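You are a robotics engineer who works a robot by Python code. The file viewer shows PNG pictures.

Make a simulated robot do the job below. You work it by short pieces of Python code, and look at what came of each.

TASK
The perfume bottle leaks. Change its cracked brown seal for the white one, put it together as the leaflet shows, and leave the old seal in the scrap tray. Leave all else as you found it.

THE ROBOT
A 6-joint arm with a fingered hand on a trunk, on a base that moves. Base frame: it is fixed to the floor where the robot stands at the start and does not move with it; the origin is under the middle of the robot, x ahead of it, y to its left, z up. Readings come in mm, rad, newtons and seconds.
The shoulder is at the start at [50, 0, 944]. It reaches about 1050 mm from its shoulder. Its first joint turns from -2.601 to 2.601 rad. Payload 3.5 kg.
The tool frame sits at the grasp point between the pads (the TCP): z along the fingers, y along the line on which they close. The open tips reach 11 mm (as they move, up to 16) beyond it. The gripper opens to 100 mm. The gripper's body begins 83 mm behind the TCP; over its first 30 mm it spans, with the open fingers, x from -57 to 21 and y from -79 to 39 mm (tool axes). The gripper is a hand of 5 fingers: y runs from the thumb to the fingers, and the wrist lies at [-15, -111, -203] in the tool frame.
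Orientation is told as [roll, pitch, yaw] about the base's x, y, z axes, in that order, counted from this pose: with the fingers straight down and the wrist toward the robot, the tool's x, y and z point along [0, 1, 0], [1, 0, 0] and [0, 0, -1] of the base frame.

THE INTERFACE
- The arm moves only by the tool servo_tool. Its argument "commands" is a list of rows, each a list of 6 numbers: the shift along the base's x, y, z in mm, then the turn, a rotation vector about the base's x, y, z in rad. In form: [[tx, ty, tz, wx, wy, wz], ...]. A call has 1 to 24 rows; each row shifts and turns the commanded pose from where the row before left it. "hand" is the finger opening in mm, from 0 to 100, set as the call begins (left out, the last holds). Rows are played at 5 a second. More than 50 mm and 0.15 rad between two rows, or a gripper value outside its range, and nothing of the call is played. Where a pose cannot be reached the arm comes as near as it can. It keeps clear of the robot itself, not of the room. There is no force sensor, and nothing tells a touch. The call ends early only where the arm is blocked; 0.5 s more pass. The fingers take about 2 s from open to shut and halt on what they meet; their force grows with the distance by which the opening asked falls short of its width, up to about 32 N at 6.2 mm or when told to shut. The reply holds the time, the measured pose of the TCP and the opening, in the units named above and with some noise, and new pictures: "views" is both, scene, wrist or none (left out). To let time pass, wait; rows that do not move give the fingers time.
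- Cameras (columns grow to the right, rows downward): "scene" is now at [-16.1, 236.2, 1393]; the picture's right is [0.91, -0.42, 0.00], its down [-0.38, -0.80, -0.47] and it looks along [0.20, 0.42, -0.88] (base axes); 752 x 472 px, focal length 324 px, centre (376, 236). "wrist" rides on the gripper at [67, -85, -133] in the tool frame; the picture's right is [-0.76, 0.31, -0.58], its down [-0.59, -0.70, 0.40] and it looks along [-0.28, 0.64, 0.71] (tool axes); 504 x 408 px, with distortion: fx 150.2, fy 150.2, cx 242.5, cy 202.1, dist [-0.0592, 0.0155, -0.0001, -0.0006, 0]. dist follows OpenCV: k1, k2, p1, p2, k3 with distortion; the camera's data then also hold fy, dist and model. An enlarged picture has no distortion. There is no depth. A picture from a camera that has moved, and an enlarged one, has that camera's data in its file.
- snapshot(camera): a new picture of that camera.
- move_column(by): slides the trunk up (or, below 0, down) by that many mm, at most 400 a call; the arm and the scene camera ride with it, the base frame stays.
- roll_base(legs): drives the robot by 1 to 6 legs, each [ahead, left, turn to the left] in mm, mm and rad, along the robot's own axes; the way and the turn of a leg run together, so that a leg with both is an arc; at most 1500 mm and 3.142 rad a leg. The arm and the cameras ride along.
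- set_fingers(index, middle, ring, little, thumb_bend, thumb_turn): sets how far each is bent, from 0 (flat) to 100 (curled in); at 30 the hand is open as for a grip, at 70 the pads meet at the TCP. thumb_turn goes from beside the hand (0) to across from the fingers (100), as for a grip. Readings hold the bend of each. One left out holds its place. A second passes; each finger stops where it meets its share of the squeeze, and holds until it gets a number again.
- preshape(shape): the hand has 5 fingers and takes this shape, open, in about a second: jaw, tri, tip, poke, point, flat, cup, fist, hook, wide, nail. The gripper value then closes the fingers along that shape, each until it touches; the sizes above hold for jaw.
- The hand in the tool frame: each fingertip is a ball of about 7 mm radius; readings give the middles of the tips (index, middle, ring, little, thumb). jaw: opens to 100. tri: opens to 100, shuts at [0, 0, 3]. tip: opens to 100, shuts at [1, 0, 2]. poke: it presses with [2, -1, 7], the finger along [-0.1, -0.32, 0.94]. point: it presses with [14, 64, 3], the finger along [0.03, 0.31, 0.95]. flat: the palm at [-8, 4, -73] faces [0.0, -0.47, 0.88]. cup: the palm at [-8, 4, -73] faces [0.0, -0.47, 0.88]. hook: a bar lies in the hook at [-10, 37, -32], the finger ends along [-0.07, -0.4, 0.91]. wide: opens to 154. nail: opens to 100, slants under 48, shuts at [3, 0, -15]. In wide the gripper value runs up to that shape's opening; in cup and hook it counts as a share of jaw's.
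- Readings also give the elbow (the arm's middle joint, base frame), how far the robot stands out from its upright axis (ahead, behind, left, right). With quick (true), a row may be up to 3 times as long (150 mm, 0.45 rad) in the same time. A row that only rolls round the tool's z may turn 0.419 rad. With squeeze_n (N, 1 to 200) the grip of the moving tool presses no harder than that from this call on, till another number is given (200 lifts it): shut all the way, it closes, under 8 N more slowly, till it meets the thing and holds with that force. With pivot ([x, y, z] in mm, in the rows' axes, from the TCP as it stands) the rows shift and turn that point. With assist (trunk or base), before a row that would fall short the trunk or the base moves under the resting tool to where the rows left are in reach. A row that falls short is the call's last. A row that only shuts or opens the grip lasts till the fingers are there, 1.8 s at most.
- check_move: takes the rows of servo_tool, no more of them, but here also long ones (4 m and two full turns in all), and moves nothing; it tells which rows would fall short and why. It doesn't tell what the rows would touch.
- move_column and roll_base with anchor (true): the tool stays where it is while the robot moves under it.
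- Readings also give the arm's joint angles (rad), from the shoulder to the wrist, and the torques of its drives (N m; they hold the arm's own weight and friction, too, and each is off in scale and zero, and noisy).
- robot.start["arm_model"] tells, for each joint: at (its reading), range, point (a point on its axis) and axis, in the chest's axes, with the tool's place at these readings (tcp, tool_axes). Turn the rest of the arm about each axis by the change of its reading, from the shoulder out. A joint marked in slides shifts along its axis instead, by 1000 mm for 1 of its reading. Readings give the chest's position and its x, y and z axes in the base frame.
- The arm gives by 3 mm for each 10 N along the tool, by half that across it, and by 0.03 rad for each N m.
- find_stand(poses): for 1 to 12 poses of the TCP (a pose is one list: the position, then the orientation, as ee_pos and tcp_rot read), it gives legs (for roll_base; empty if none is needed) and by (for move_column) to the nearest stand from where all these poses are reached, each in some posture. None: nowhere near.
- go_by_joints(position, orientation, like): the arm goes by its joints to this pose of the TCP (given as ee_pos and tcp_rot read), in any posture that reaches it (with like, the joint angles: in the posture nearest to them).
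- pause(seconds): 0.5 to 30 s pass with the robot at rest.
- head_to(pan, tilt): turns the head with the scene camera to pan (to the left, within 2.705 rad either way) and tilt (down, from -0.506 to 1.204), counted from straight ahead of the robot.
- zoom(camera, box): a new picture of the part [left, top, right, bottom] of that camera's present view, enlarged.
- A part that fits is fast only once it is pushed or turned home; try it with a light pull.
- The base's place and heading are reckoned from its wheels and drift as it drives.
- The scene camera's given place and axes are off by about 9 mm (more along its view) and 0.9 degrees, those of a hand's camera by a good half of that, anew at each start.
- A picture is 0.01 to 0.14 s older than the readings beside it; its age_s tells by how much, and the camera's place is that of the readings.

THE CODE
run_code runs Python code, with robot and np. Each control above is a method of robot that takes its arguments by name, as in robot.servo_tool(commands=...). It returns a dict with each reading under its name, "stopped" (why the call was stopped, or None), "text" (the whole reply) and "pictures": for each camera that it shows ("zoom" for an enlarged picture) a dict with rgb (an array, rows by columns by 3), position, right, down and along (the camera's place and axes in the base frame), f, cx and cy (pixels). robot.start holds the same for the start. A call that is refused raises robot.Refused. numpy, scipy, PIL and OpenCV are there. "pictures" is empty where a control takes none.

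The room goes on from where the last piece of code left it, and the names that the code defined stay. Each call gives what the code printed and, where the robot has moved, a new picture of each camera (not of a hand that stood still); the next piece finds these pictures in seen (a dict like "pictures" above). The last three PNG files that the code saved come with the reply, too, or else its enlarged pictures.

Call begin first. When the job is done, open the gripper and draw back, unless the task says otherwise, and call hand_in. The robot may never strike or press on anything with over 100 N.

Request:
begin()

```text
The code runs in /workdir/runs/start0.
time: 0.0
ee_pos: [128.8, 532.8, 1030.9]
tcp_rot: [-0.002, 0.001, -0.002]
finger_gap: 99.7
shape: jaw
bend: [30.0, 30.0, 30.0, 30.0, 30.0, 98.0]
fingertips: [[6.0, 55.0, 0.0], [-10.8, 56.5, 4.0], [-28.2, 56.8, 0.4], [-42.8, 53.6, -20.6], [-0.4, -58.0, 2.8]]
joint angles: [-1.634, 2.084, 0.0, 0.112, -0.724, -2.009, 1.29]
joint torques: [-2.33, 19.75, 0.39, 17.38, -0.29, 0.3, 0.15]
elbow: [22.6, 429.8, 1184.8]
trunk travel left (down, up): [-439.0, 271.0]
robot x, y, heading: [2.5, -2.8, 0.0]
stands out: [310.0, 310.0, 617.0, 310.0]
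chest position: [-0.8, 1.3, 943.9]
chest axes: [[1.0, 0.0, 0.0006], [0.0, 1.0, -0.0019], [-0.0006, 0.0019, 1.0]]
head pan, tilt: [1.133, 1.084]
at 0 s; pictures: scene, wrist
```

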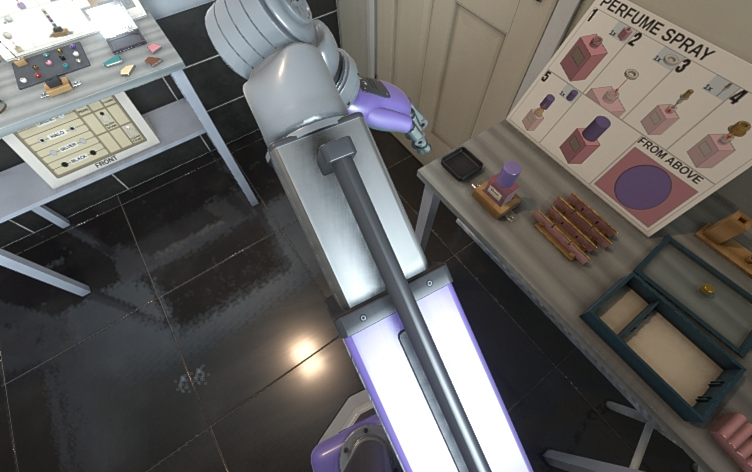

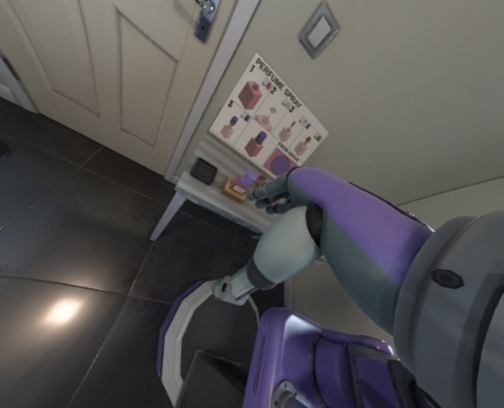

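```python
import json
print({k:(v if k!='pictures' else None) for k,v in robot.start.items() if k!='text'})
from PIL import Image
def sv(p,name):
    Image.fromarray(np.asarray(p['rgb']).astype('uint8')).save(name)
r=robot.zoom(camera='scene',box=[500,0,752,240]); sv(r['pictures']['zoom'],'a.png')
print({k:v for k,v in r['pictures']['zoom'].items() if k!='rgb'}, r['pictures']['zoom']['rgb'].shape)
r=robot.zoom(camera='scene',box=[430,130,630,280]); sv(r['pictures']['zoom'],'b.png')
```

```text
{'stopped': None, 'time': 0.0, 'ee_pos': [128.8, 532.8, 1030.9], 'tcp_rot': [-0.002, 0.001, -0.002], 'finger_gap': 99.7, 'shape': 'jaw', 'bend': [30.0, 30.0, 30.0, 30.0, 30.0, 98.0], 'fingertips': [[6.0, 55.0, 0.0], [-10.8, 56.5, 4.0], [-28.2, 56.8, 0.4], [-42.8, 53.6, -20.6], [-0.4, -58.0, 2.8]], 'joint angles': [-1.634, 2.084, 0.0, 0.112, -0.724, -2.009, 1.29], 'joint torques': [-2.33, 19.75, 0.39, 17.38, -0.29, 0.3, 0.15], 'elbow': [22.6, 429.8, 1184.8], 'trunk travel left (down, up)': [-439.0, 271.0], 'robot x, y, heading': [2.5, -2.8, 0.0], 'stands out': [310.0, 310.0, 617.0, 310.0], 'chest position': [-0.8, 1.3, 943.9], 'chest axes': [[1.0, 0.0, 0.0006], [0.0, 1.0, -0.0019], [-0.0006, 0.0019, 1.0]], 'head pan, tilt': [1.133, 1.084], 'pictures': None, 'arm_model': {'at': [-1.63293, 2.08322, 0.0, 0.11153, -0.72501, -2.00818, 1.28962], 'range': [[-2.56563, 2.56563], [0.66323, 2.40855], [0.0, 0.0], [0.0, 0.33161], [-2.86234, 2.86234], [-2.00713, 2.00713], [-3.00197, 3.00197]], 'point': [[50.5, -1.6, -129.7], [50.6, -1.8, 0.3], [31.2, 311.0, 177.4], [24.1, 425.2, 242.1], [24.1, 425.2, 242.1], [18.7, 512.1, 291.3], [57.8, 512.3, 239.4]], 'axis': [[-0.0006, 0.0019, -1.0], [0.9981, 0.0622, -0.0005], [0.0, 0.0, 0.0], [-0.0539, 0.8689, 0.492], [-0.0539, 0.8689, 0.492], [0.7676, -0.2791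, 0.5769], [0.6013, 0.0022, -0.799]], 'slides': [False, False, False, True, False, False, False], 'tcp': [129.8, 527.7, 88.4], 'tool_axes': [[0.0, 1.0, 0.0028], [1.0, 0.0, -0.0006], [-0.0006, 0.0028, -1.0]]}}
{'position': array([ -16.1,  236.2, 1393. ]), 'right': array([ 0.9054, -0.4246,  0.0014]), 'down': array([-0.3751, -0.8013, -0.4661]), 'along': array([ 0.199 ,  0.4215, -0.8847]), 'f': 636.1, 'cx': 12.5, 'cy': 464.1, 'age_s': 0.11} (472, 752, 3)
at 0 s; pictures: a.png, b.png
```

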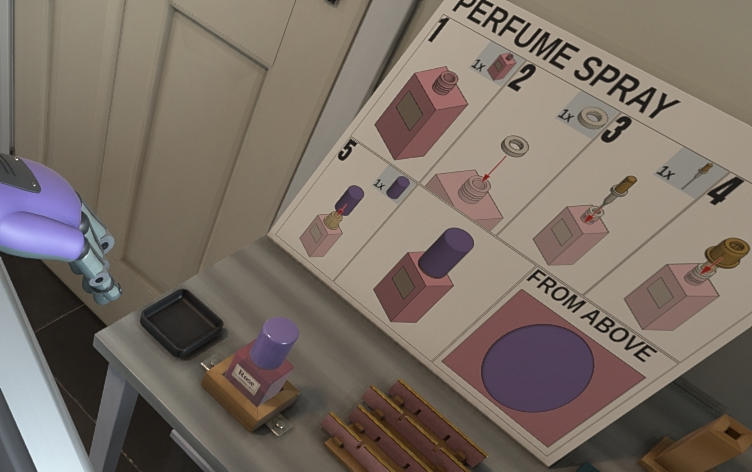

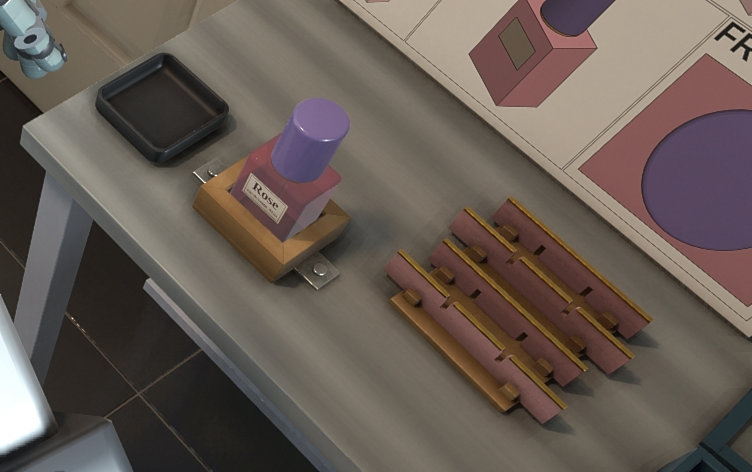

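```python
r=robot.head_to(pan=0.3,tilt=0.9); sv(r['pictures']['scene'],'a.png')
print({k:v for k,v in r['pictures']['scene'].items() if k!='rgb'})
r=robot.head_to(pan=-0.3,tilt=0.9); sv(r['pictures']['scene'],'b.png')
print({k:v for k,v in r['pictures']['scene'].items() if k!='rgb'})
```

```text
{'position': array([  33.7,  197.5, 1407.1]), 'right': array([ 0.2972, -0.9548,  0.002 ]), 'down': array([-0.7486, -0.2343, -0.6202]), 'along': array([ 0.5926,  0.1828, -0.7845]), 'f': 323.5, 'cx': 376.0, 'cy': 236.0, 'age_s': 0.101}
{'position': array([  33.7,  148. , 1407.2]), 'right': array([-0.2958, -0.9553,  0.0016]), 'down': array([-0.749 ,  0.2308, -0.6211]), 'along': array([ 0.5929, -0.1849, -0.7837]), 'f': 323.5, 'cx': 376.0, 'cy': 236.0, 'age_s': 0.107}
at 3 s; pictures: scene, wrist, a.png, b.png
```

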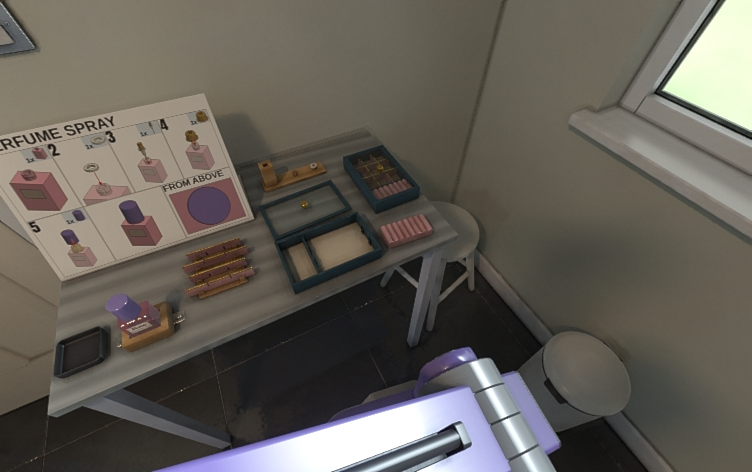

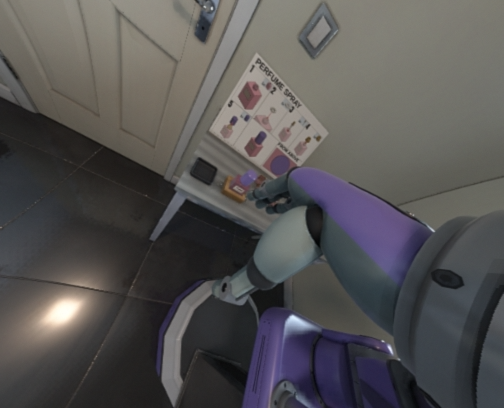

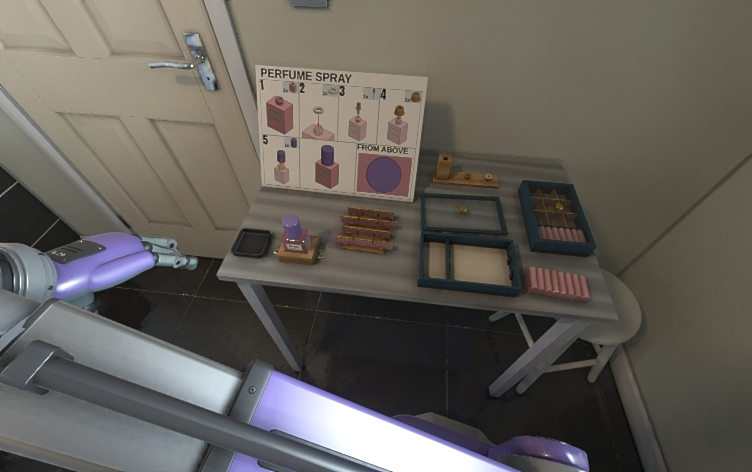

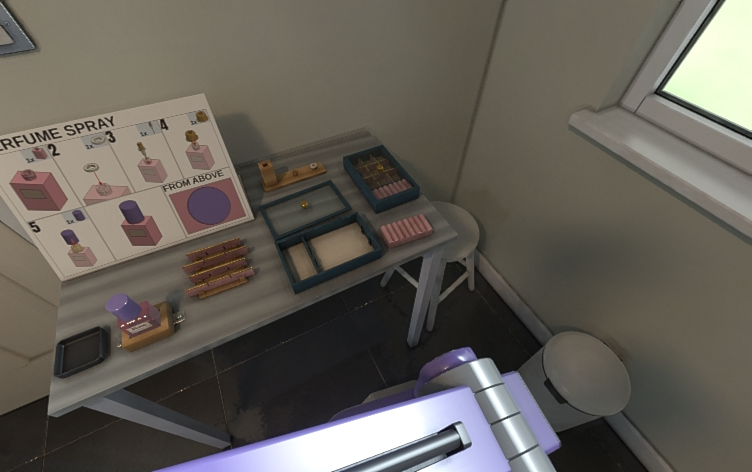

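```python
r=robot.head_to(pan=0.3,tilt=0.9); S1=r['pictures']['scene']
r=robot.zoom(camera='scene',box=[245,60,435,210]); sv(r['pictures']['zoom'],'a.png'); Z1=r['pictures']['zoom']
r=robot.zoom(camera='scene',box=[410,135,530,210]); sv(r['pictures']['zoom'],'b.png'); Z2=r['pictures']['zoom']
r=robot.zoom(camera='scene',box=[220,195,345,275]); sv(r['pictures']['zoom'],'c.png'); Z3=r['pictures']['zoom']
for z in (Z1,Z2,Z3): print({k:v for k,v in z.items() if k!='rgb'})
```

```text
{'position': array([  33.8,  197.3, 1407.1]), 'right': array([ 0.2953, -0.9554,  0.002 ]), 'down': array([-0.7491, -0.2328, -0.6202]), 'along': array([ 0.593 ,  0.1817, -0.7844]), 'f': 1017.8, 'cx': 489.3, 'cy': 553.8, 'age_s': 0.114}
{'position': array([  33.8,  197.3, 1407.1]), 'right': array([ 0.2953, -0.9554,  0.002 ]), 'down': array([-0.7491, -0.2328, -0.6202]), 'along': array([ 0.593 ,  0.1817, -0.7844]), 'f': 2027.0, 'cx': -213.1, 'cy': 633.9, 'age_s': 0.114}
{'position': array([  33.8,  197.3, 1407.1]), 'right': array([ 0.2953, -0.9554,  0.002 ]), 'down': array([-0.7491, -0.2328, -0.6202]), 'along': array([ 0.593 ,  0.1817, -0.7844]), 'f': 1908.4, 'cx': 927.6, 'cy': 241.9, 'age_s': 0.114}
at 4 s; pictures: scene, wrist, a.png, b.png, c.png
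```

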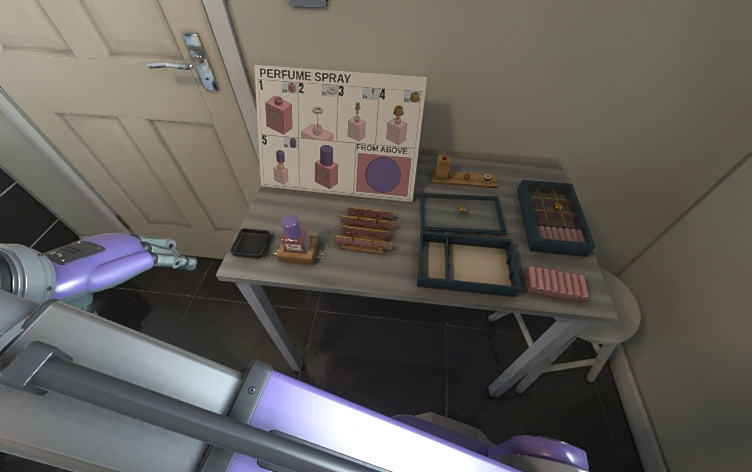

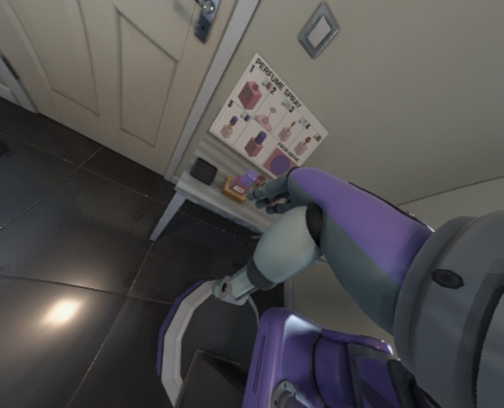

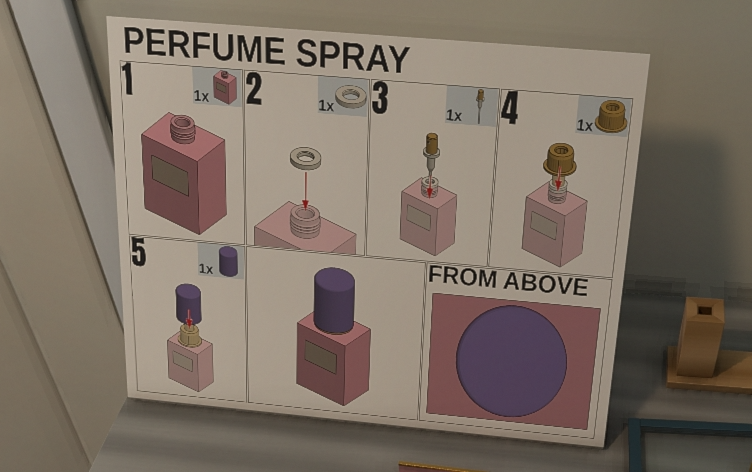

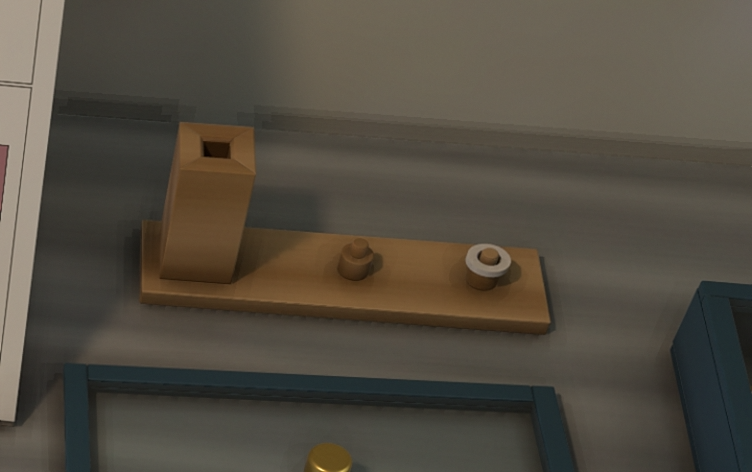

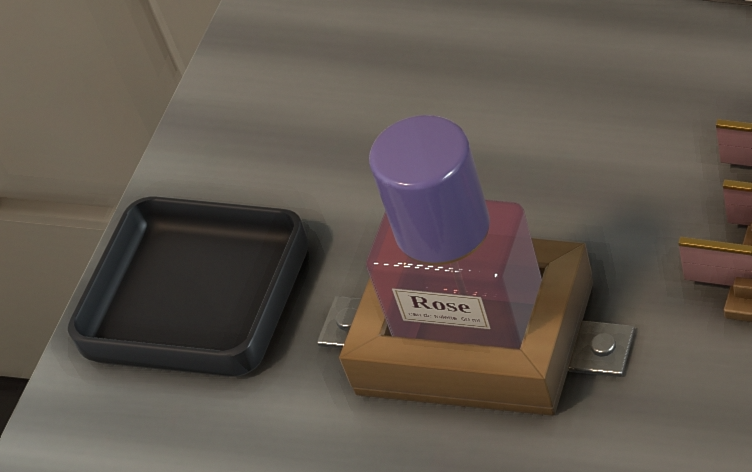

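```python
r=robot.zoom(camera='scene',box=[255,75,345,145]); sv(r['pictures']['zoom'],'a.png')
r=robot.zoom(camera='scene',box=[335,80,430,148]); sv(r['pictures']['zoom'],'b.png')
r=robot.zoom(camera='scene',box=[255,130,355,198]); sv(r['pictures']['zoom'],'c.png')
```

```text
at 4 s; pictures: a.png, b.png, c.png
```

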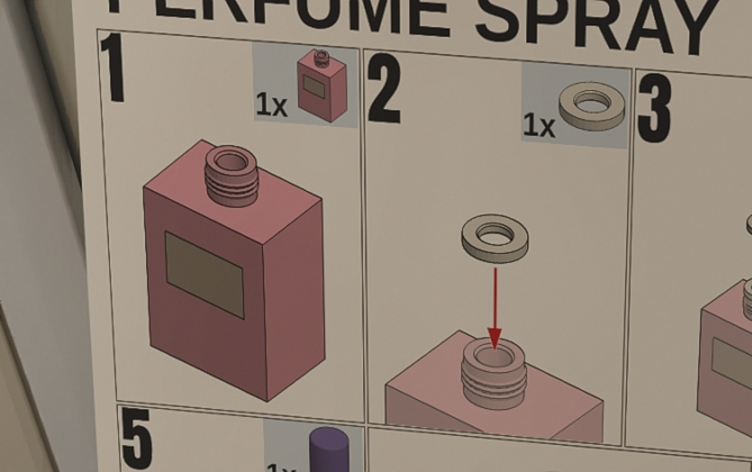

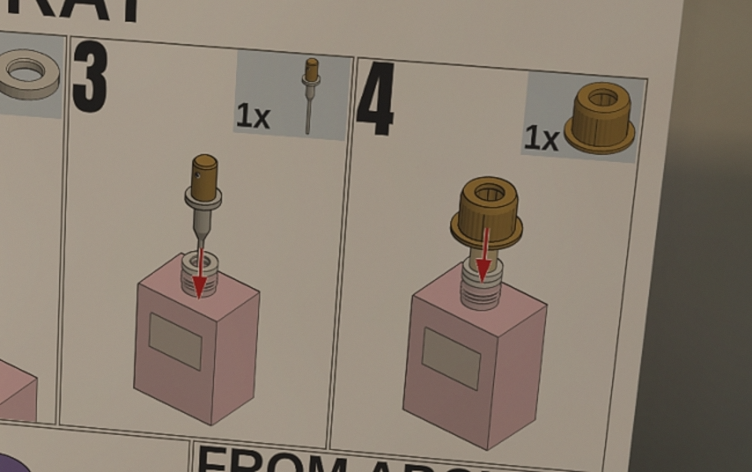

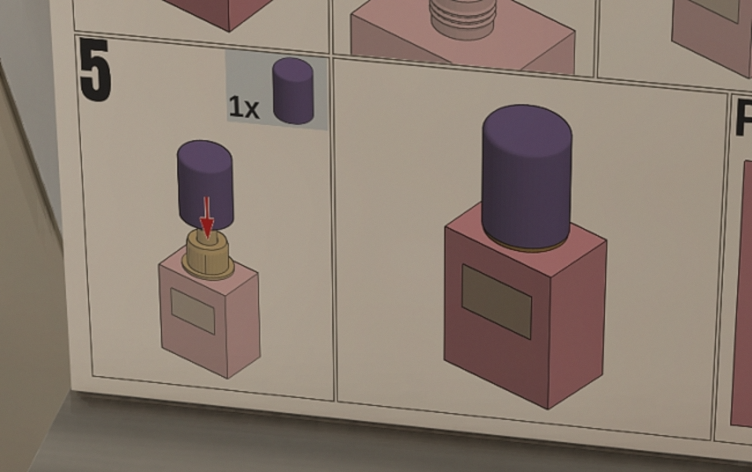

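```python
import cv2
from scipy.spatial.transform import Rotation as Rot
np.set_printoptions(precision=2,suppress=True,linewidth=150)
def ray(p,u,v):
    d=p['along']+p['right']*(u-p['cx'])/p['f']+p['down']*(v-p['cy'])/p.get('fy',p['f'])
    return np.array(p['position'],float),d/np.linalg.norm(d)
def onz(p,u,v,z):
    o,d=ray(p,u,v); return o+d*(z-o[2])/d[2]
def tri(rs):
    A=np.zeros((3,3));b=np.zeros(3)
    for o,d in rs:
        M=np.eye(3)-np.outer(d,d);A+=M;b+=M@o
    x=np.linalg.solve(A,b)
    return x,[float(np.linalg.norm(np.cross(x-o,d))) for o,d in rs]
def proj(p,X):
    d=np.array(X,float)-p['position']; z=d@p['along']
    return np.array([p['cx']+p['f']*(d@p['right'])/z,p['cy']+p.get('fy',p['f'])*(d@p['down'])/z])
def meta(p): return {k:v for k,v in p.items() if k!='rgb'}
r=robot.move_column(by=250); print(r['text'])
r=robot.zoom(camera='scene',box=[410,175,530,250]); sv(r['pictures']['zoom'],'b.png'); Z2b=r['pictures']['zoom']
r=robot.zoom(camera='scene',box=[240,235,365,315]); sv(r['pictures']['zoom'],'c.png'); Z3b=r['pictures']['zoom']
print(meta(seen['wrist']))
```

```text
time: 8.1
ee_pos: [128.4, 532.0, 1278.9]
tcp_rot: [-0.002, -0.001, -0.002]
finger_gap: 99.7
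shape: jaw
bend: [30.0, 30.0, 30.0, 30.0, 30.0, 98.0]
fingertips: [[6.0, 55.0, 0.0], [-10.8, 56.5, 4.0], [-28.2, 56.8, 0.4], [-42.8, 53.6, -20.6], [-0.4, -58.0, 2.8]]
joint angles: [-1.634, 2.08, 0.0, 0.11, -0.726, -2.007, 1.292]
joint torques: [-2.63, 20.38, 0.57, 16.58, -0.27, 0.22, 0.13]
elbow: [21.7, 428.0, 1436.0]
trunk travel left (down, up): [-689.0, 21.0]
robot x, y, heading: [2.5, -2.8, 0.0]
stands out: [310.0, 310.0, 617.0, 310.0]
chest position: [-0.6, 2.7, 1194.8]
chest axes: [[1.0, 0.0, 0.0006], [0.0, 1.0, -0.0019], [-0.0006, 0.0019, 1.0]]
head pan, tilt: [0.3, 0.902]
{'position': array([  44.7,  599. , 1162.6]), 'right': array([ 0.31, -0.76,  0.58]), 'down': array([-0.7 , -0.59, -0.4 ]), 'along': array([ 0.64, -0.28, -0.71]), 'f': 150.2, 'cx': 242.5, 'cy': 202.1, 'fy': 150.2, 'dist': array([-0.06,  0.02, -0.  , -0.  ,  0.  ]), 'model': 'radial', 'age_s': 0.121}
at 8 s; pictures: scene, wrist, b.png, c.png
```

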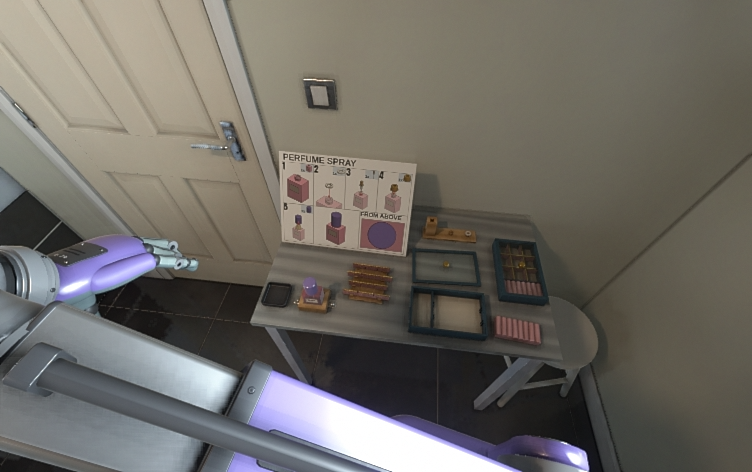

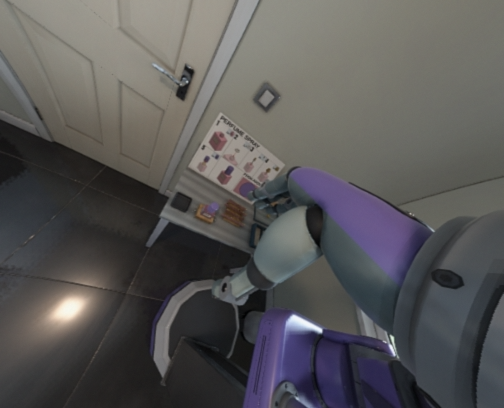

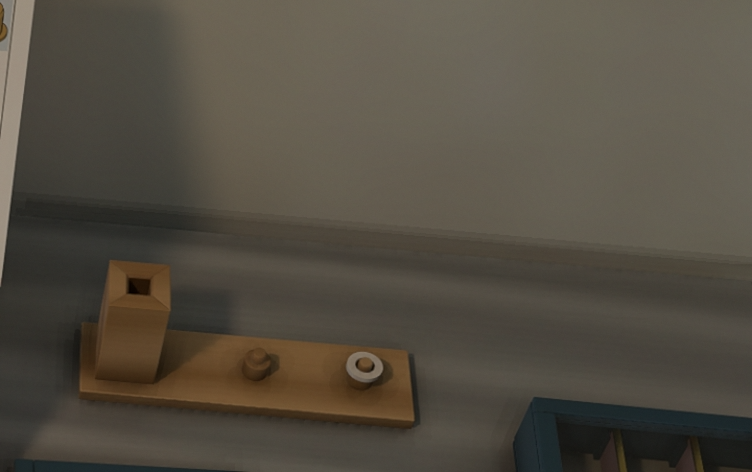

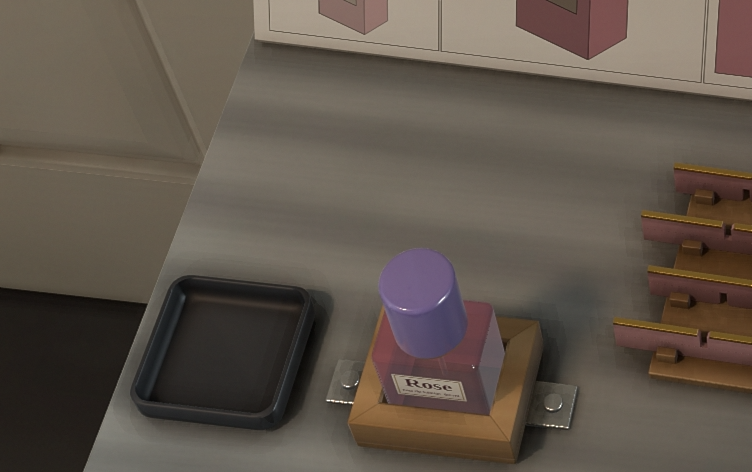

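```python
S2=seen['scene']
def T(n,*a):
    x,e=tri([ray(*q) for q in a]); print(n,x,np.round(e,1)); return x
T('cap top',(Z3,420,152),(Z3b,418,281))
T('screwR',(Z3,603,343),(Z3b,553,402))
T('plate corner',(Z3,626,375),(Z3b,571,429))
T('holder FR top',(Z3,545,378),(Z3b,511,441))
T('holder FL top',(Z3,341,359),(Z3b,349,424))
T('holder BR top',(Z3,586,243),(Z3b,541,321))
T('tray mid',(Z3,190,290),(Z3b,226,355))
T('seal',(Z2,488,261),(Z2b,364,367))
T('peg',(Z2,359,245),(Z2b,258,356))
T('post hole',(Z2,217,149),(Z2b,139,286))
T('stand FR top',(Z2,550,323),(Z2b,414,421))
T('stand FL top',(Z2,141,292),(Z2b,80,391))
T('table FL',(S1,217,276),(S2,251,322))
T('table FR',(S1,618,320),(S2,562,361))
T('leaf TL',(S1,254,65),(S2,279,151))
T('leaf TR',(S1,428,77),(S2,417,164))
T('leaf BR',(S1,413,202),(S2,406,256))
T('leaf BL',(S1,261,186),(S2,282,242))
T('box2 BL top',(S1,524,180),(S2,495,238))
T('knob',(S1,463,210),(S2,446,264))
```

```text
cap top [400.17 495.09 903.44] [0. 0.]
screwR [407.98 444.19 798.96] [0. 0.]
plate corner [398.68 431.21 795.48] [0.2 0.2]
holder FR top [373.75 449.56 820.52] [0.1 0.1]
holder FL top [360.15 527.42 818.09] [0.2 0.2]
holder BR top [437.89 460.81 819.59] [0.4 0.4]
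tray mid [382.4  609.82 800.71] [0.4 0.4]
seal [781.27 101.63 806.15] [0.6 0.6]
peg [764.39 158.03 814.78] [0.7 0.7]
post hole [756.56 226.86 856.85] [0.5 0.5]
stand FR top [761.17  70.24 795.57] [0.7 0.7]
stand FL top [728.43 245.33 794.96] [0.7 0.7]
table FL [292.04 649.66 780.59] [0.1 0.1]
table FR [ 432.36 -186.1   798.56] [1.1 1.1]
leaf TL [ 718.99  715.88 1050.22] [0.5 0.5]
leaf TR [ 782.97  303.34 1051.13] [0.2 0.2]
leaf BR [640.95 280.87 788.32] [0.2 0.2]
leaf BL [564.95 687.73 800.68] [0.1 0.1]
box2 BL top [766.08  15.79 830.34] [2.1 2.1]
knob [641.86 150.88 797.93] [0.5 0.5]
at 8 s; pictures: none, as the robot has not moved
```

```python
R0=np.array([[0,1,0],[1,0,0],[0,0,-1.]]).T
def RR(rpy): return Rot.from_euler('xyz',rpy).as_matrix()@R0
def Ry(deg,roll=0,pitch=0): return RR([roll,pitch,np.radians(deg)])
last=r if 'ee_pos' in r else None
def st(n=1):
    global last
    last=robot.pause(seconds=0.5); return last
def pose(r): return np.array(r['ee_pos'],float),RR(r['tcp_rot'])
def rows(p0,Ra,p1,Rb,step=30,astep=0.12,nmin=1):
    d=np.array(p1,float)-p0; w=Rot.from_matrix(Rb@Ra.T).as_rotvec()
    n=max(nmin,int(np.ceil(np.linalg.norm(d)/step)),int(np.ceil(np.linalg.norm(w)/astep)))
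    return [list(map(float,np.r_[d/n,w/n]))]*n
P=[]
for i in range(4):
    r=st(); print(r['ee_pos'],r['tcp_rot'])
print(robot.snapshot(camera='wrist').keys())
p,R=pose(r)
c=robot.check_move(commands=rows(p,R,[400,495,1279],Ry(90)))
print(c['text'])
```

```text
[128.2, 532.0, 1279.2] [-0.002, -0.001, -0.002]
[128.2, 532.0, 1279.3] [-0.002, -0.001, -0.002]
[128.2, 532.0, 1279.4] [-0.002, -0.001, -0.002]
[128.2, 532.0, 1279.4] [-0.002, -0.001, -0.002]
dict_keys(['stopped', 'text', 'taken', 'pictures'])
every row is in reach
fingertips at the last pose, as now bent (base frame): [[395.0, 549.0, 1281.0], [412.0, 551.0, 1277.0], [429.0, 551.0, 1281.0], [444.0, 547.0, 1302.0], [401.0, 436.0, 1278.0]]
at 10 s; pictures: scene, wrist
```

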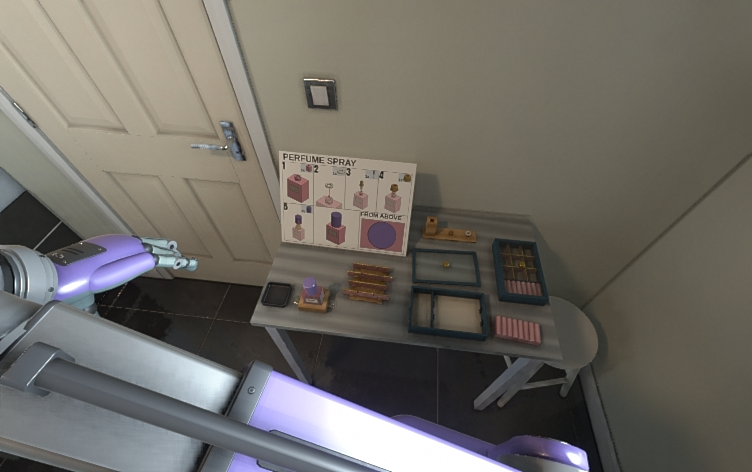

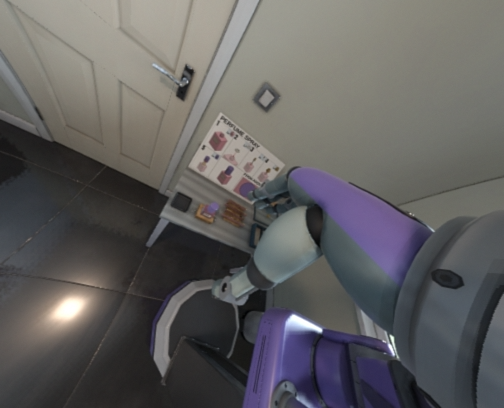

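```python
def servo(cmds,**kw):
    global last
    for i in range(0,len(cmds),24):
        last=robot.servo_tool(commands=cmds[i:i+24],**kw)
        if last['stopped']: print('STOPPED',last['stopped']); break
    return last
def show(r=None):
    r=r or last
    print('pos',r['ee_pos'],'rot',np.round(np.degrees(r['tcp_rot']),2),'gap',r['finger_gap'],'q',r['joint angles'],'chest',r['chest position'][2])
def go(p1,Rb=None,step=30,astep=0.12,**kw):
    p,R=pose(last)
    if Rb is None: Rb=R
    r=servo(rows(p,R,p1,Rb,step,astep),**kw); return r
go([400,495,1230],Ry(90)); show(); print(last['text'])
last=robot.move_column(by=-200); show()
robot.head_to(pan=0.6,tilt=0.95)
```

```text
pos [398.6, 492.0, 1233.5] rot [ 0.23  0.17 90.01] gap 99.7 q [-0.806, 2.0, 0.0, 0.099, 0.431, -1.51, -0.681] chest 1194.2
time: 14.0
ee_pos: [398.6, 492.0, 1233.5]
tcp_rot: [0.004, 0.003, 1.571]
finger_gap: 99.7
shape: jaw
bend: [30.0, 30.0, 30.0, 30.0, 30.0, 98.0]
fingertips: [[6.0, 55.0, 0.0], [-10.8, 56.5, 4.0], [-28.2, 56.8, 0.4], [-42.8, 53.6, -20.6], [-0.4, -58.0, 2.8]]
joint angles: [-0.806, 2.0, 0.0, 0.099, 0.431, -1.51, -0.681]
joint torques: [-2.3, 21.19, 0.19, 14.73, 0.69, 0.84, 0.14]
elbow: [352.1, 314.1, 1395.3]
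joints allow a turn about the tool's z of: [2.094, -0.349]
trunk travel left (down, up): [-689.0, 21.0]
robot x, y, heading: [2.5, -2.8, 0.0]
stands out: [467.0, 310.0, 564.0, 310.0]
chest position: [0.8, 1.9, 1194.2]
chest axes: [[1.0, 0.0, -0.0002], [0.0, 1.0, -0.0016], [0.0002, 0.0016, 1.0]]
head pan, tilt: [0.3, 0.902]
pos [400.1, 494.0, 1033.0] rot [ 0.23  0.17 90.01] gap 99.7 q [-0.806, 2.002, 0.0, 0.101, 0.431, -1.513, -0.681] chest 993.6
at 18 s; pictures: scene, wrist
```

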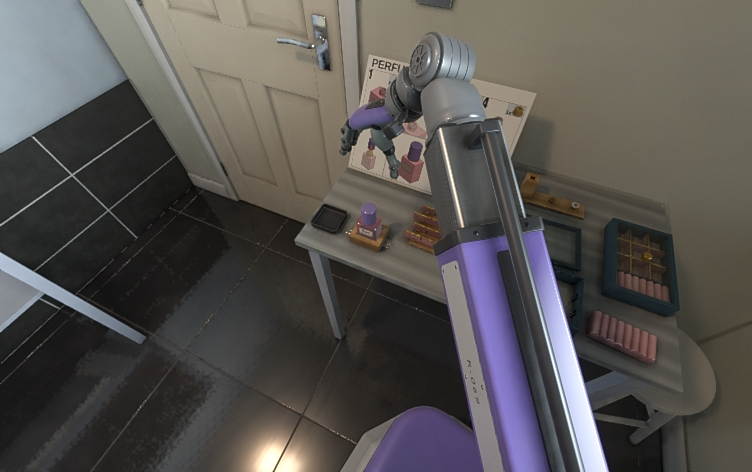

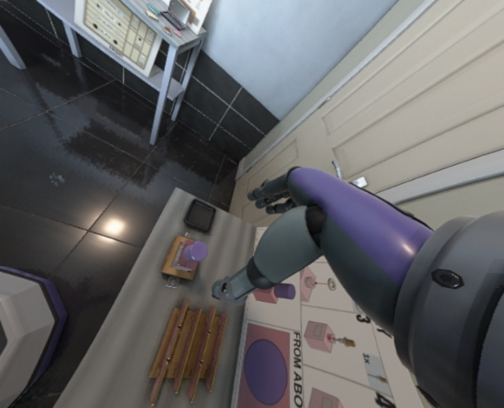

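```python
def projd(p,X):
    d=np.array(X,float)-p['position']; z=d@p['along']; x=(d@p['right'])/z; y=(d@p['down'])/z
    if 'dist' in p:
        k=p['dist']; r2=x*x+y*y; s=1+k[0]*r2+k[1]*r2*r2; x*=s;y*=s
    return np.array([p['cx']+p['f']*x,p['cy']+p['f']*y])
def look(cam,X,mag=6,name=None,base=None):
    b=base or robot.snapshot(camera=cam)['pictures'][cam]
    H,W=b['rgb'].shape[:2]; u,v=projd(b,X); w=W/mag/2;h=H/mag/2
    u=min(max(u,w),W-w);v=min(max(v,h),H-h)
    z=robot.zoom(camera=cam,box=[float(u-w),float(v-h),float(u+w),float(v+h)])['pictures']['zoom']
    z['cam']=cam
    if name: sv(z,name)
    return z
def goto(p1,Rb=None,step=30,astep=0.12,tol=0.4,n=2,**kw):
    if Rb is None: Rb=pose(last)[1]
    go(p1,Rb,step,astep,**kw)
    for i in range(n):
        if last['stopped']: break
        st(); p,R=pose(last)
        if np.linalg.norm(p-p1)<tol and Rot.from_matrix(Rb@R.T).magnitude()<0.004: break
        go(p1,Rb)
    return last
st(); show()
goto([400,495,1000],Ry(50)); show(); st(); show()
z=look('wrist',[400,495,850],3,'a.png'); print(meta(z),z['rgb'].shape)
z=look('wrist',[640,500,880],2.5,'b.png'); print(meta(z))
z=look('scene',[400,495,850],6,'c.png'); print(meta(z))
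```

```text
pos [400.1, 494.1, 1032.6] rot [ 0.23  0.17 90.01] gap 99.7 q [-0.806, 2.002, 0.0, 0.101, 0.431, -1.511, -0.681] chest 993.5
pos [399.4, 494.9, 1000.4] rot [ 0.11 -0.06 49.73] gap 99.7 q [-0.941, 1.976, 0.0, 0.054, -0.044, -1.328, 0.07] chest 993.5
pos [399.6, 493.6, 1000.6] rot [ 0.11 -0.06 49.73] gap 99.7 q [-0.941, 1.976, 0.0, 0.054, -0.042, -1.328, 0.07] chest 993.5
{'position': array([ 295.6,  472.4, 1134.9]), 'right': array([ 0.78, -0.26,  0.58]), 'down': array([-0.  , -0.92, -0.4 ]), 'along': array([ 0.63,  0.31, -0.71]), 'f': 427.8, 'cx': 396.5, 'cy': 53.2, 'age_s': 0.118, 'cam': 'wrist'} (408, 504, 3)
{'position': array([ 295.6,  472.4, 1134.9]), 'right': array([ 0.78, -0.26,  0.58]), 'down': array([-0.  , -0.92, -0.4 ]), 'along': array([ 0.63,  0.31, -0.71]), 'f': 355.6, 'cx': 145.6, 'cy': 134.1, 'age_s': 0.118, 'cam': 'wrist'}
{'position': array([  21.2,  217.8, 1452.8]), 'right': array([ 0.57, -0.82,  0.  ]), 'down': array([-0.67, -0.46, -0.58]), 'along': array([ 0.48,  0.33, -0.81]), 'f': 1939.9, 'cx': 414.7, 'cy': 318.5, 'age_s': 0.11, 'cam': 'scene'}
at 23 s; pictures: scene, wrist, a.png, b.png, c.png
```

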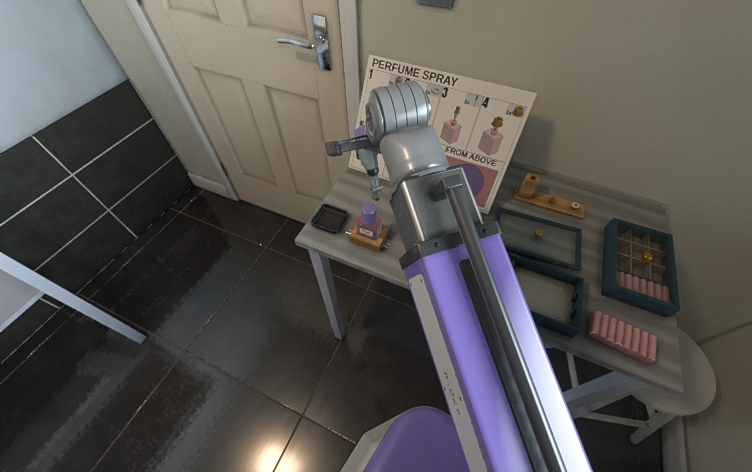

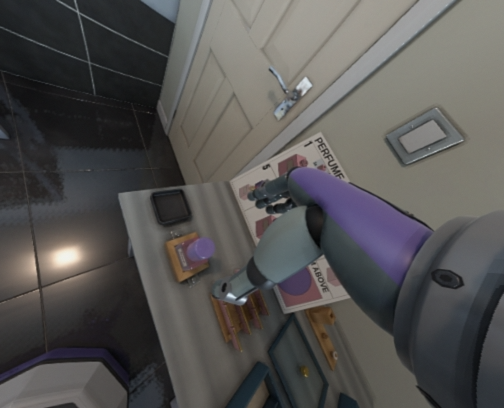

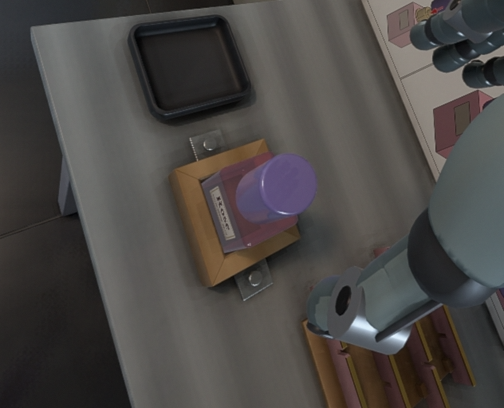

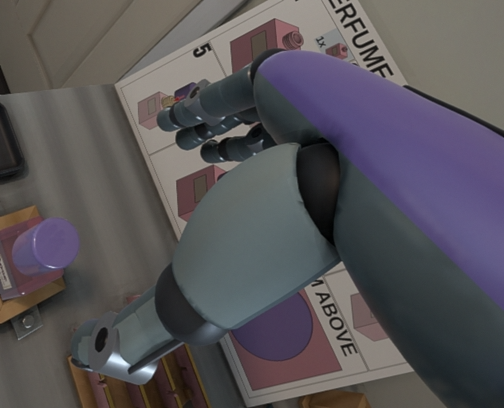

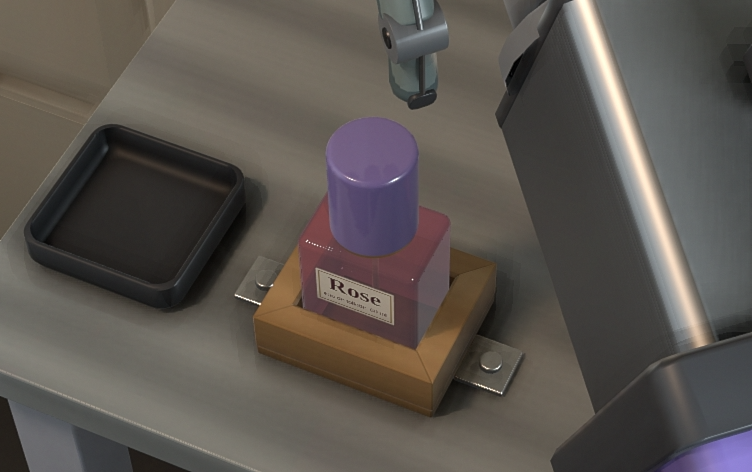

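```python
def chk(p1,Rb,**kw):
    p,R=pose(last); rw=rows(p,R,p1,Rb,60,0.2)
    t=robot.check_move(commands=rw)['text']; return t
for y in (-50,-30,0,90,110,130,150,170):
    print(y,chk([400,495,950],Ry(y)).split('fingertips')[0])
```

```text
-50 every row is in reach

-30 every row is in reach

0 every row is in reach

90 every row is in reach

110 every row is in reach

130 would fall short: row 7, 8 (row 7: the arm would meet the robot's body; short by 5.0 mm and 0.14 rad; the last pose is in reach with the trunk moved by 150.0 mm; with assist the robot looks for a place from which the rows are in reach)

150 would fall short: row 6, 7, 8, 9 (row 6: the arm would meet the robot's body; short by 2.0 mm and 0.087 rad; the last pose is in reach with the trunk moved by 150.0 mm; with assist the robot looks for a place from which the rows are in reach)

170 would fall short: row 6, 7, 8, 9, 10, 11 (row 6: the arm would meet the robot's body; short by 1.0 mm and 0.052 rad; the last pose is in reach with the trunk moved by 100.0 mm; with assist the robot looks for a place from which the rows are in reach)
at 23 s; pictures: scene, wrist
```

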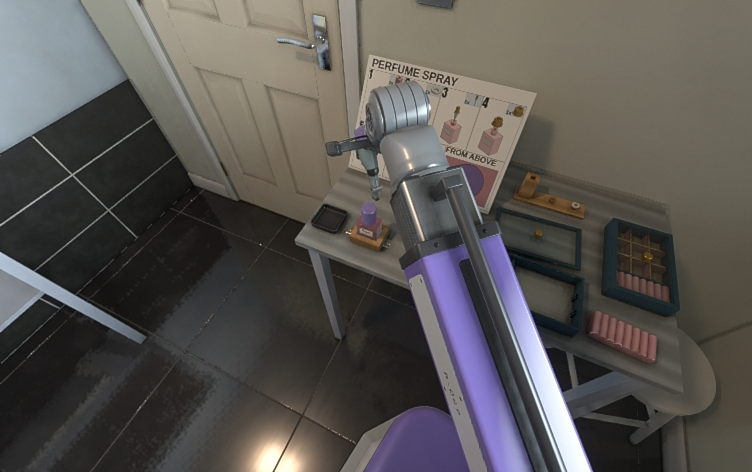

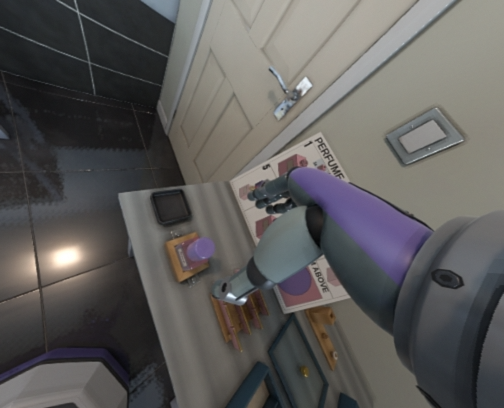

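```python
CV=[]
poses=[([400,495,960],Ry(105)),([400,495,960],Ry(55)),([400,495,960],Ry(5)),([400,495,960],Ry(-45)),
       ([330,540,980],Ry(-20,pitch=-0.3)),([330,440,1050],Ry(20,pitch=-0.4)),([370,400,980],Ry(80,pitch=-0.25)),([400,450,1100],Ry(90))]
for p1,Rb in poses:
    t=chk(p1,Rb)
    if not t.startswith('every'): print('skip',t); continue
    go(p1,Rb); st(); st(); show()
    z=look('wrist',[400,495,840],4); CV.append(z)
def mont(zs,name,nc=2,s=1):
    ims=[cv2.resize(np.asarray(z['rgb'] if isinstance(z,dict) else z).astype('uint8'),None,fx=s,fy=s,interpolation=cv2.INTER_CUBIC) for z in zs]
    h=max(i.shape[0] for i in ims);w=max(i.shape[1] for i in ims); nr=(len(ims)+nc-1)//nc
    M=np.zeros((nr*h,nc*w,3),'uint8')
    for k,i in enumerate(ims): M[k//nc*h:k//nc*h+i.shape[0],k%nc*w:k%nc*w+i.shape[1]]=i
    Image.fromarray(M).save(name)
mont(CV[:4],'a.png');mont(CV[4:],'b.png')
```

```text
pos [400.4, 497.1, 960.3] rot [ -0.06  -0.06 105.25] gap 99.7 q [-0.782, 1.869, 0.0, 0.099, 0.553, -1.518, -0.986] chest 993.5
pos [399.2, 492.4, 959.0] rot [-0.11  0.17 55.23] gap 99.7 q [-0.918, 1.902, 0.0, 0.04, 0.028, -1.258, -0.044] chest 993.5
pos [399.6, 495.2, 961.5] rot [0.23 0.06 4.64] gap 99.7 q [-1.094, 1.885, 0.0, 0.075, -0.532, -1.511, 0.942] chest 993.5
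pos [399.1, 496.0, 959.0] rot [  0.06  -0.06 -44.69] gap 99.7 q [-1.138, 1.84, 0.0, 0.161, -0.668, -1.99, 1.684] chest 993.5
pos [330.8, 539.9, 980.6] rot [ -0.06 -17.19 -20.34] gap 99.7 q [-1.367, 1.817, 0.0, 0.133, -0.979, -1.836, 1.456] chest 993.5
skip would fall short: row 3, 4 (row 3: joint 3 at its end (1 is at the shoulder); short by 9.0 mm and 0.052 rad; the last pose is in reach with the trunk moved by -100.0 mm; with assist the robot looks for a place from which the rows are in reach)
fingertips at the last pose, as now bent (base frame): [[377.0, 463.0, 1071.0], [386.0, 448.0, 1068.0], [390.0, 431.0, 1071.0], [384.0, 413.0, 1089.0], [282.0, 422.0, 1024.0]]
skip would fall short: row 4, 5, 6, 7, 8, 9 (row 4: joint 3 at its end (1 is at the shoulder); short by 15.0 mm and 0.175 rad; the last pose is in reach with the trunk moved by -150.0 mm; with assist the robot looks for a place from which the rows are in reach)
fingertips at the last pose, as now bent (base frame): [[375.0, 454.0, 993.0], [392.0, 454.0, 989.0], [408.0, 450.0, 993.0], [422.0, 438.0, 1013.0], [362.0, 345.0, 962.0]]
pos [402.2, 450.0, 1099.0] rot [-0.11 -0.17 90.07] gap 99.7 q [-0.742, 2.126, 0.0, 0.105, 0.463, -1.641, -0.682] chest 993.5
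at 43 s; pictures: scene, wrist, a.png, b.png
```

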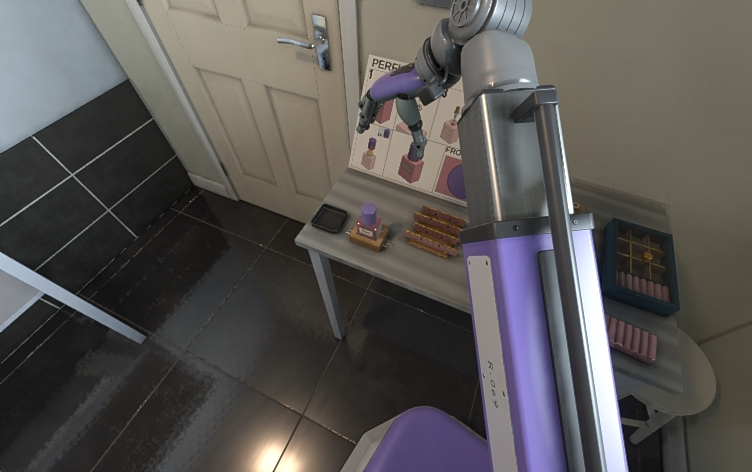

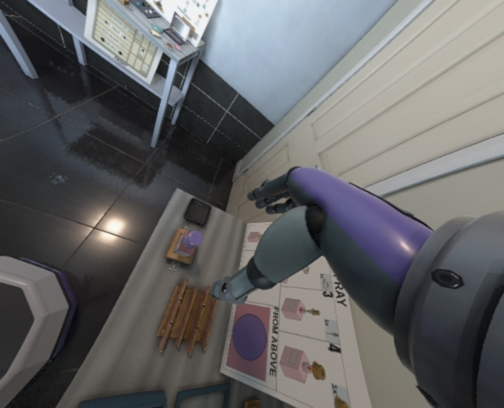

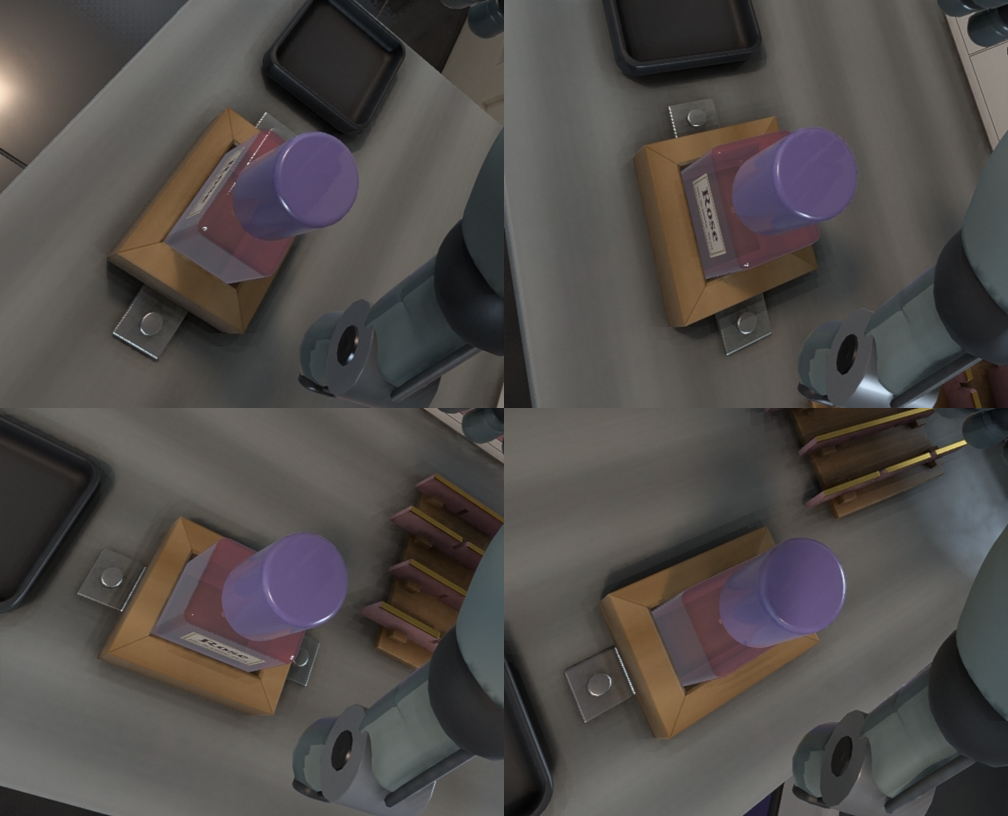

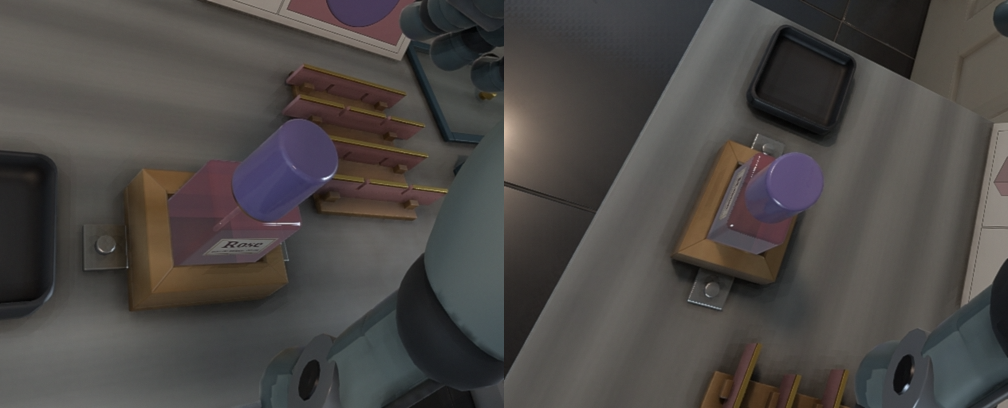

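```python
for k,n in zip(range(3),'abc'): mont([CV[k]],n+'.png',1,2)
```

```text
at 43 s; pictures: a.png, b.png, c.png
```

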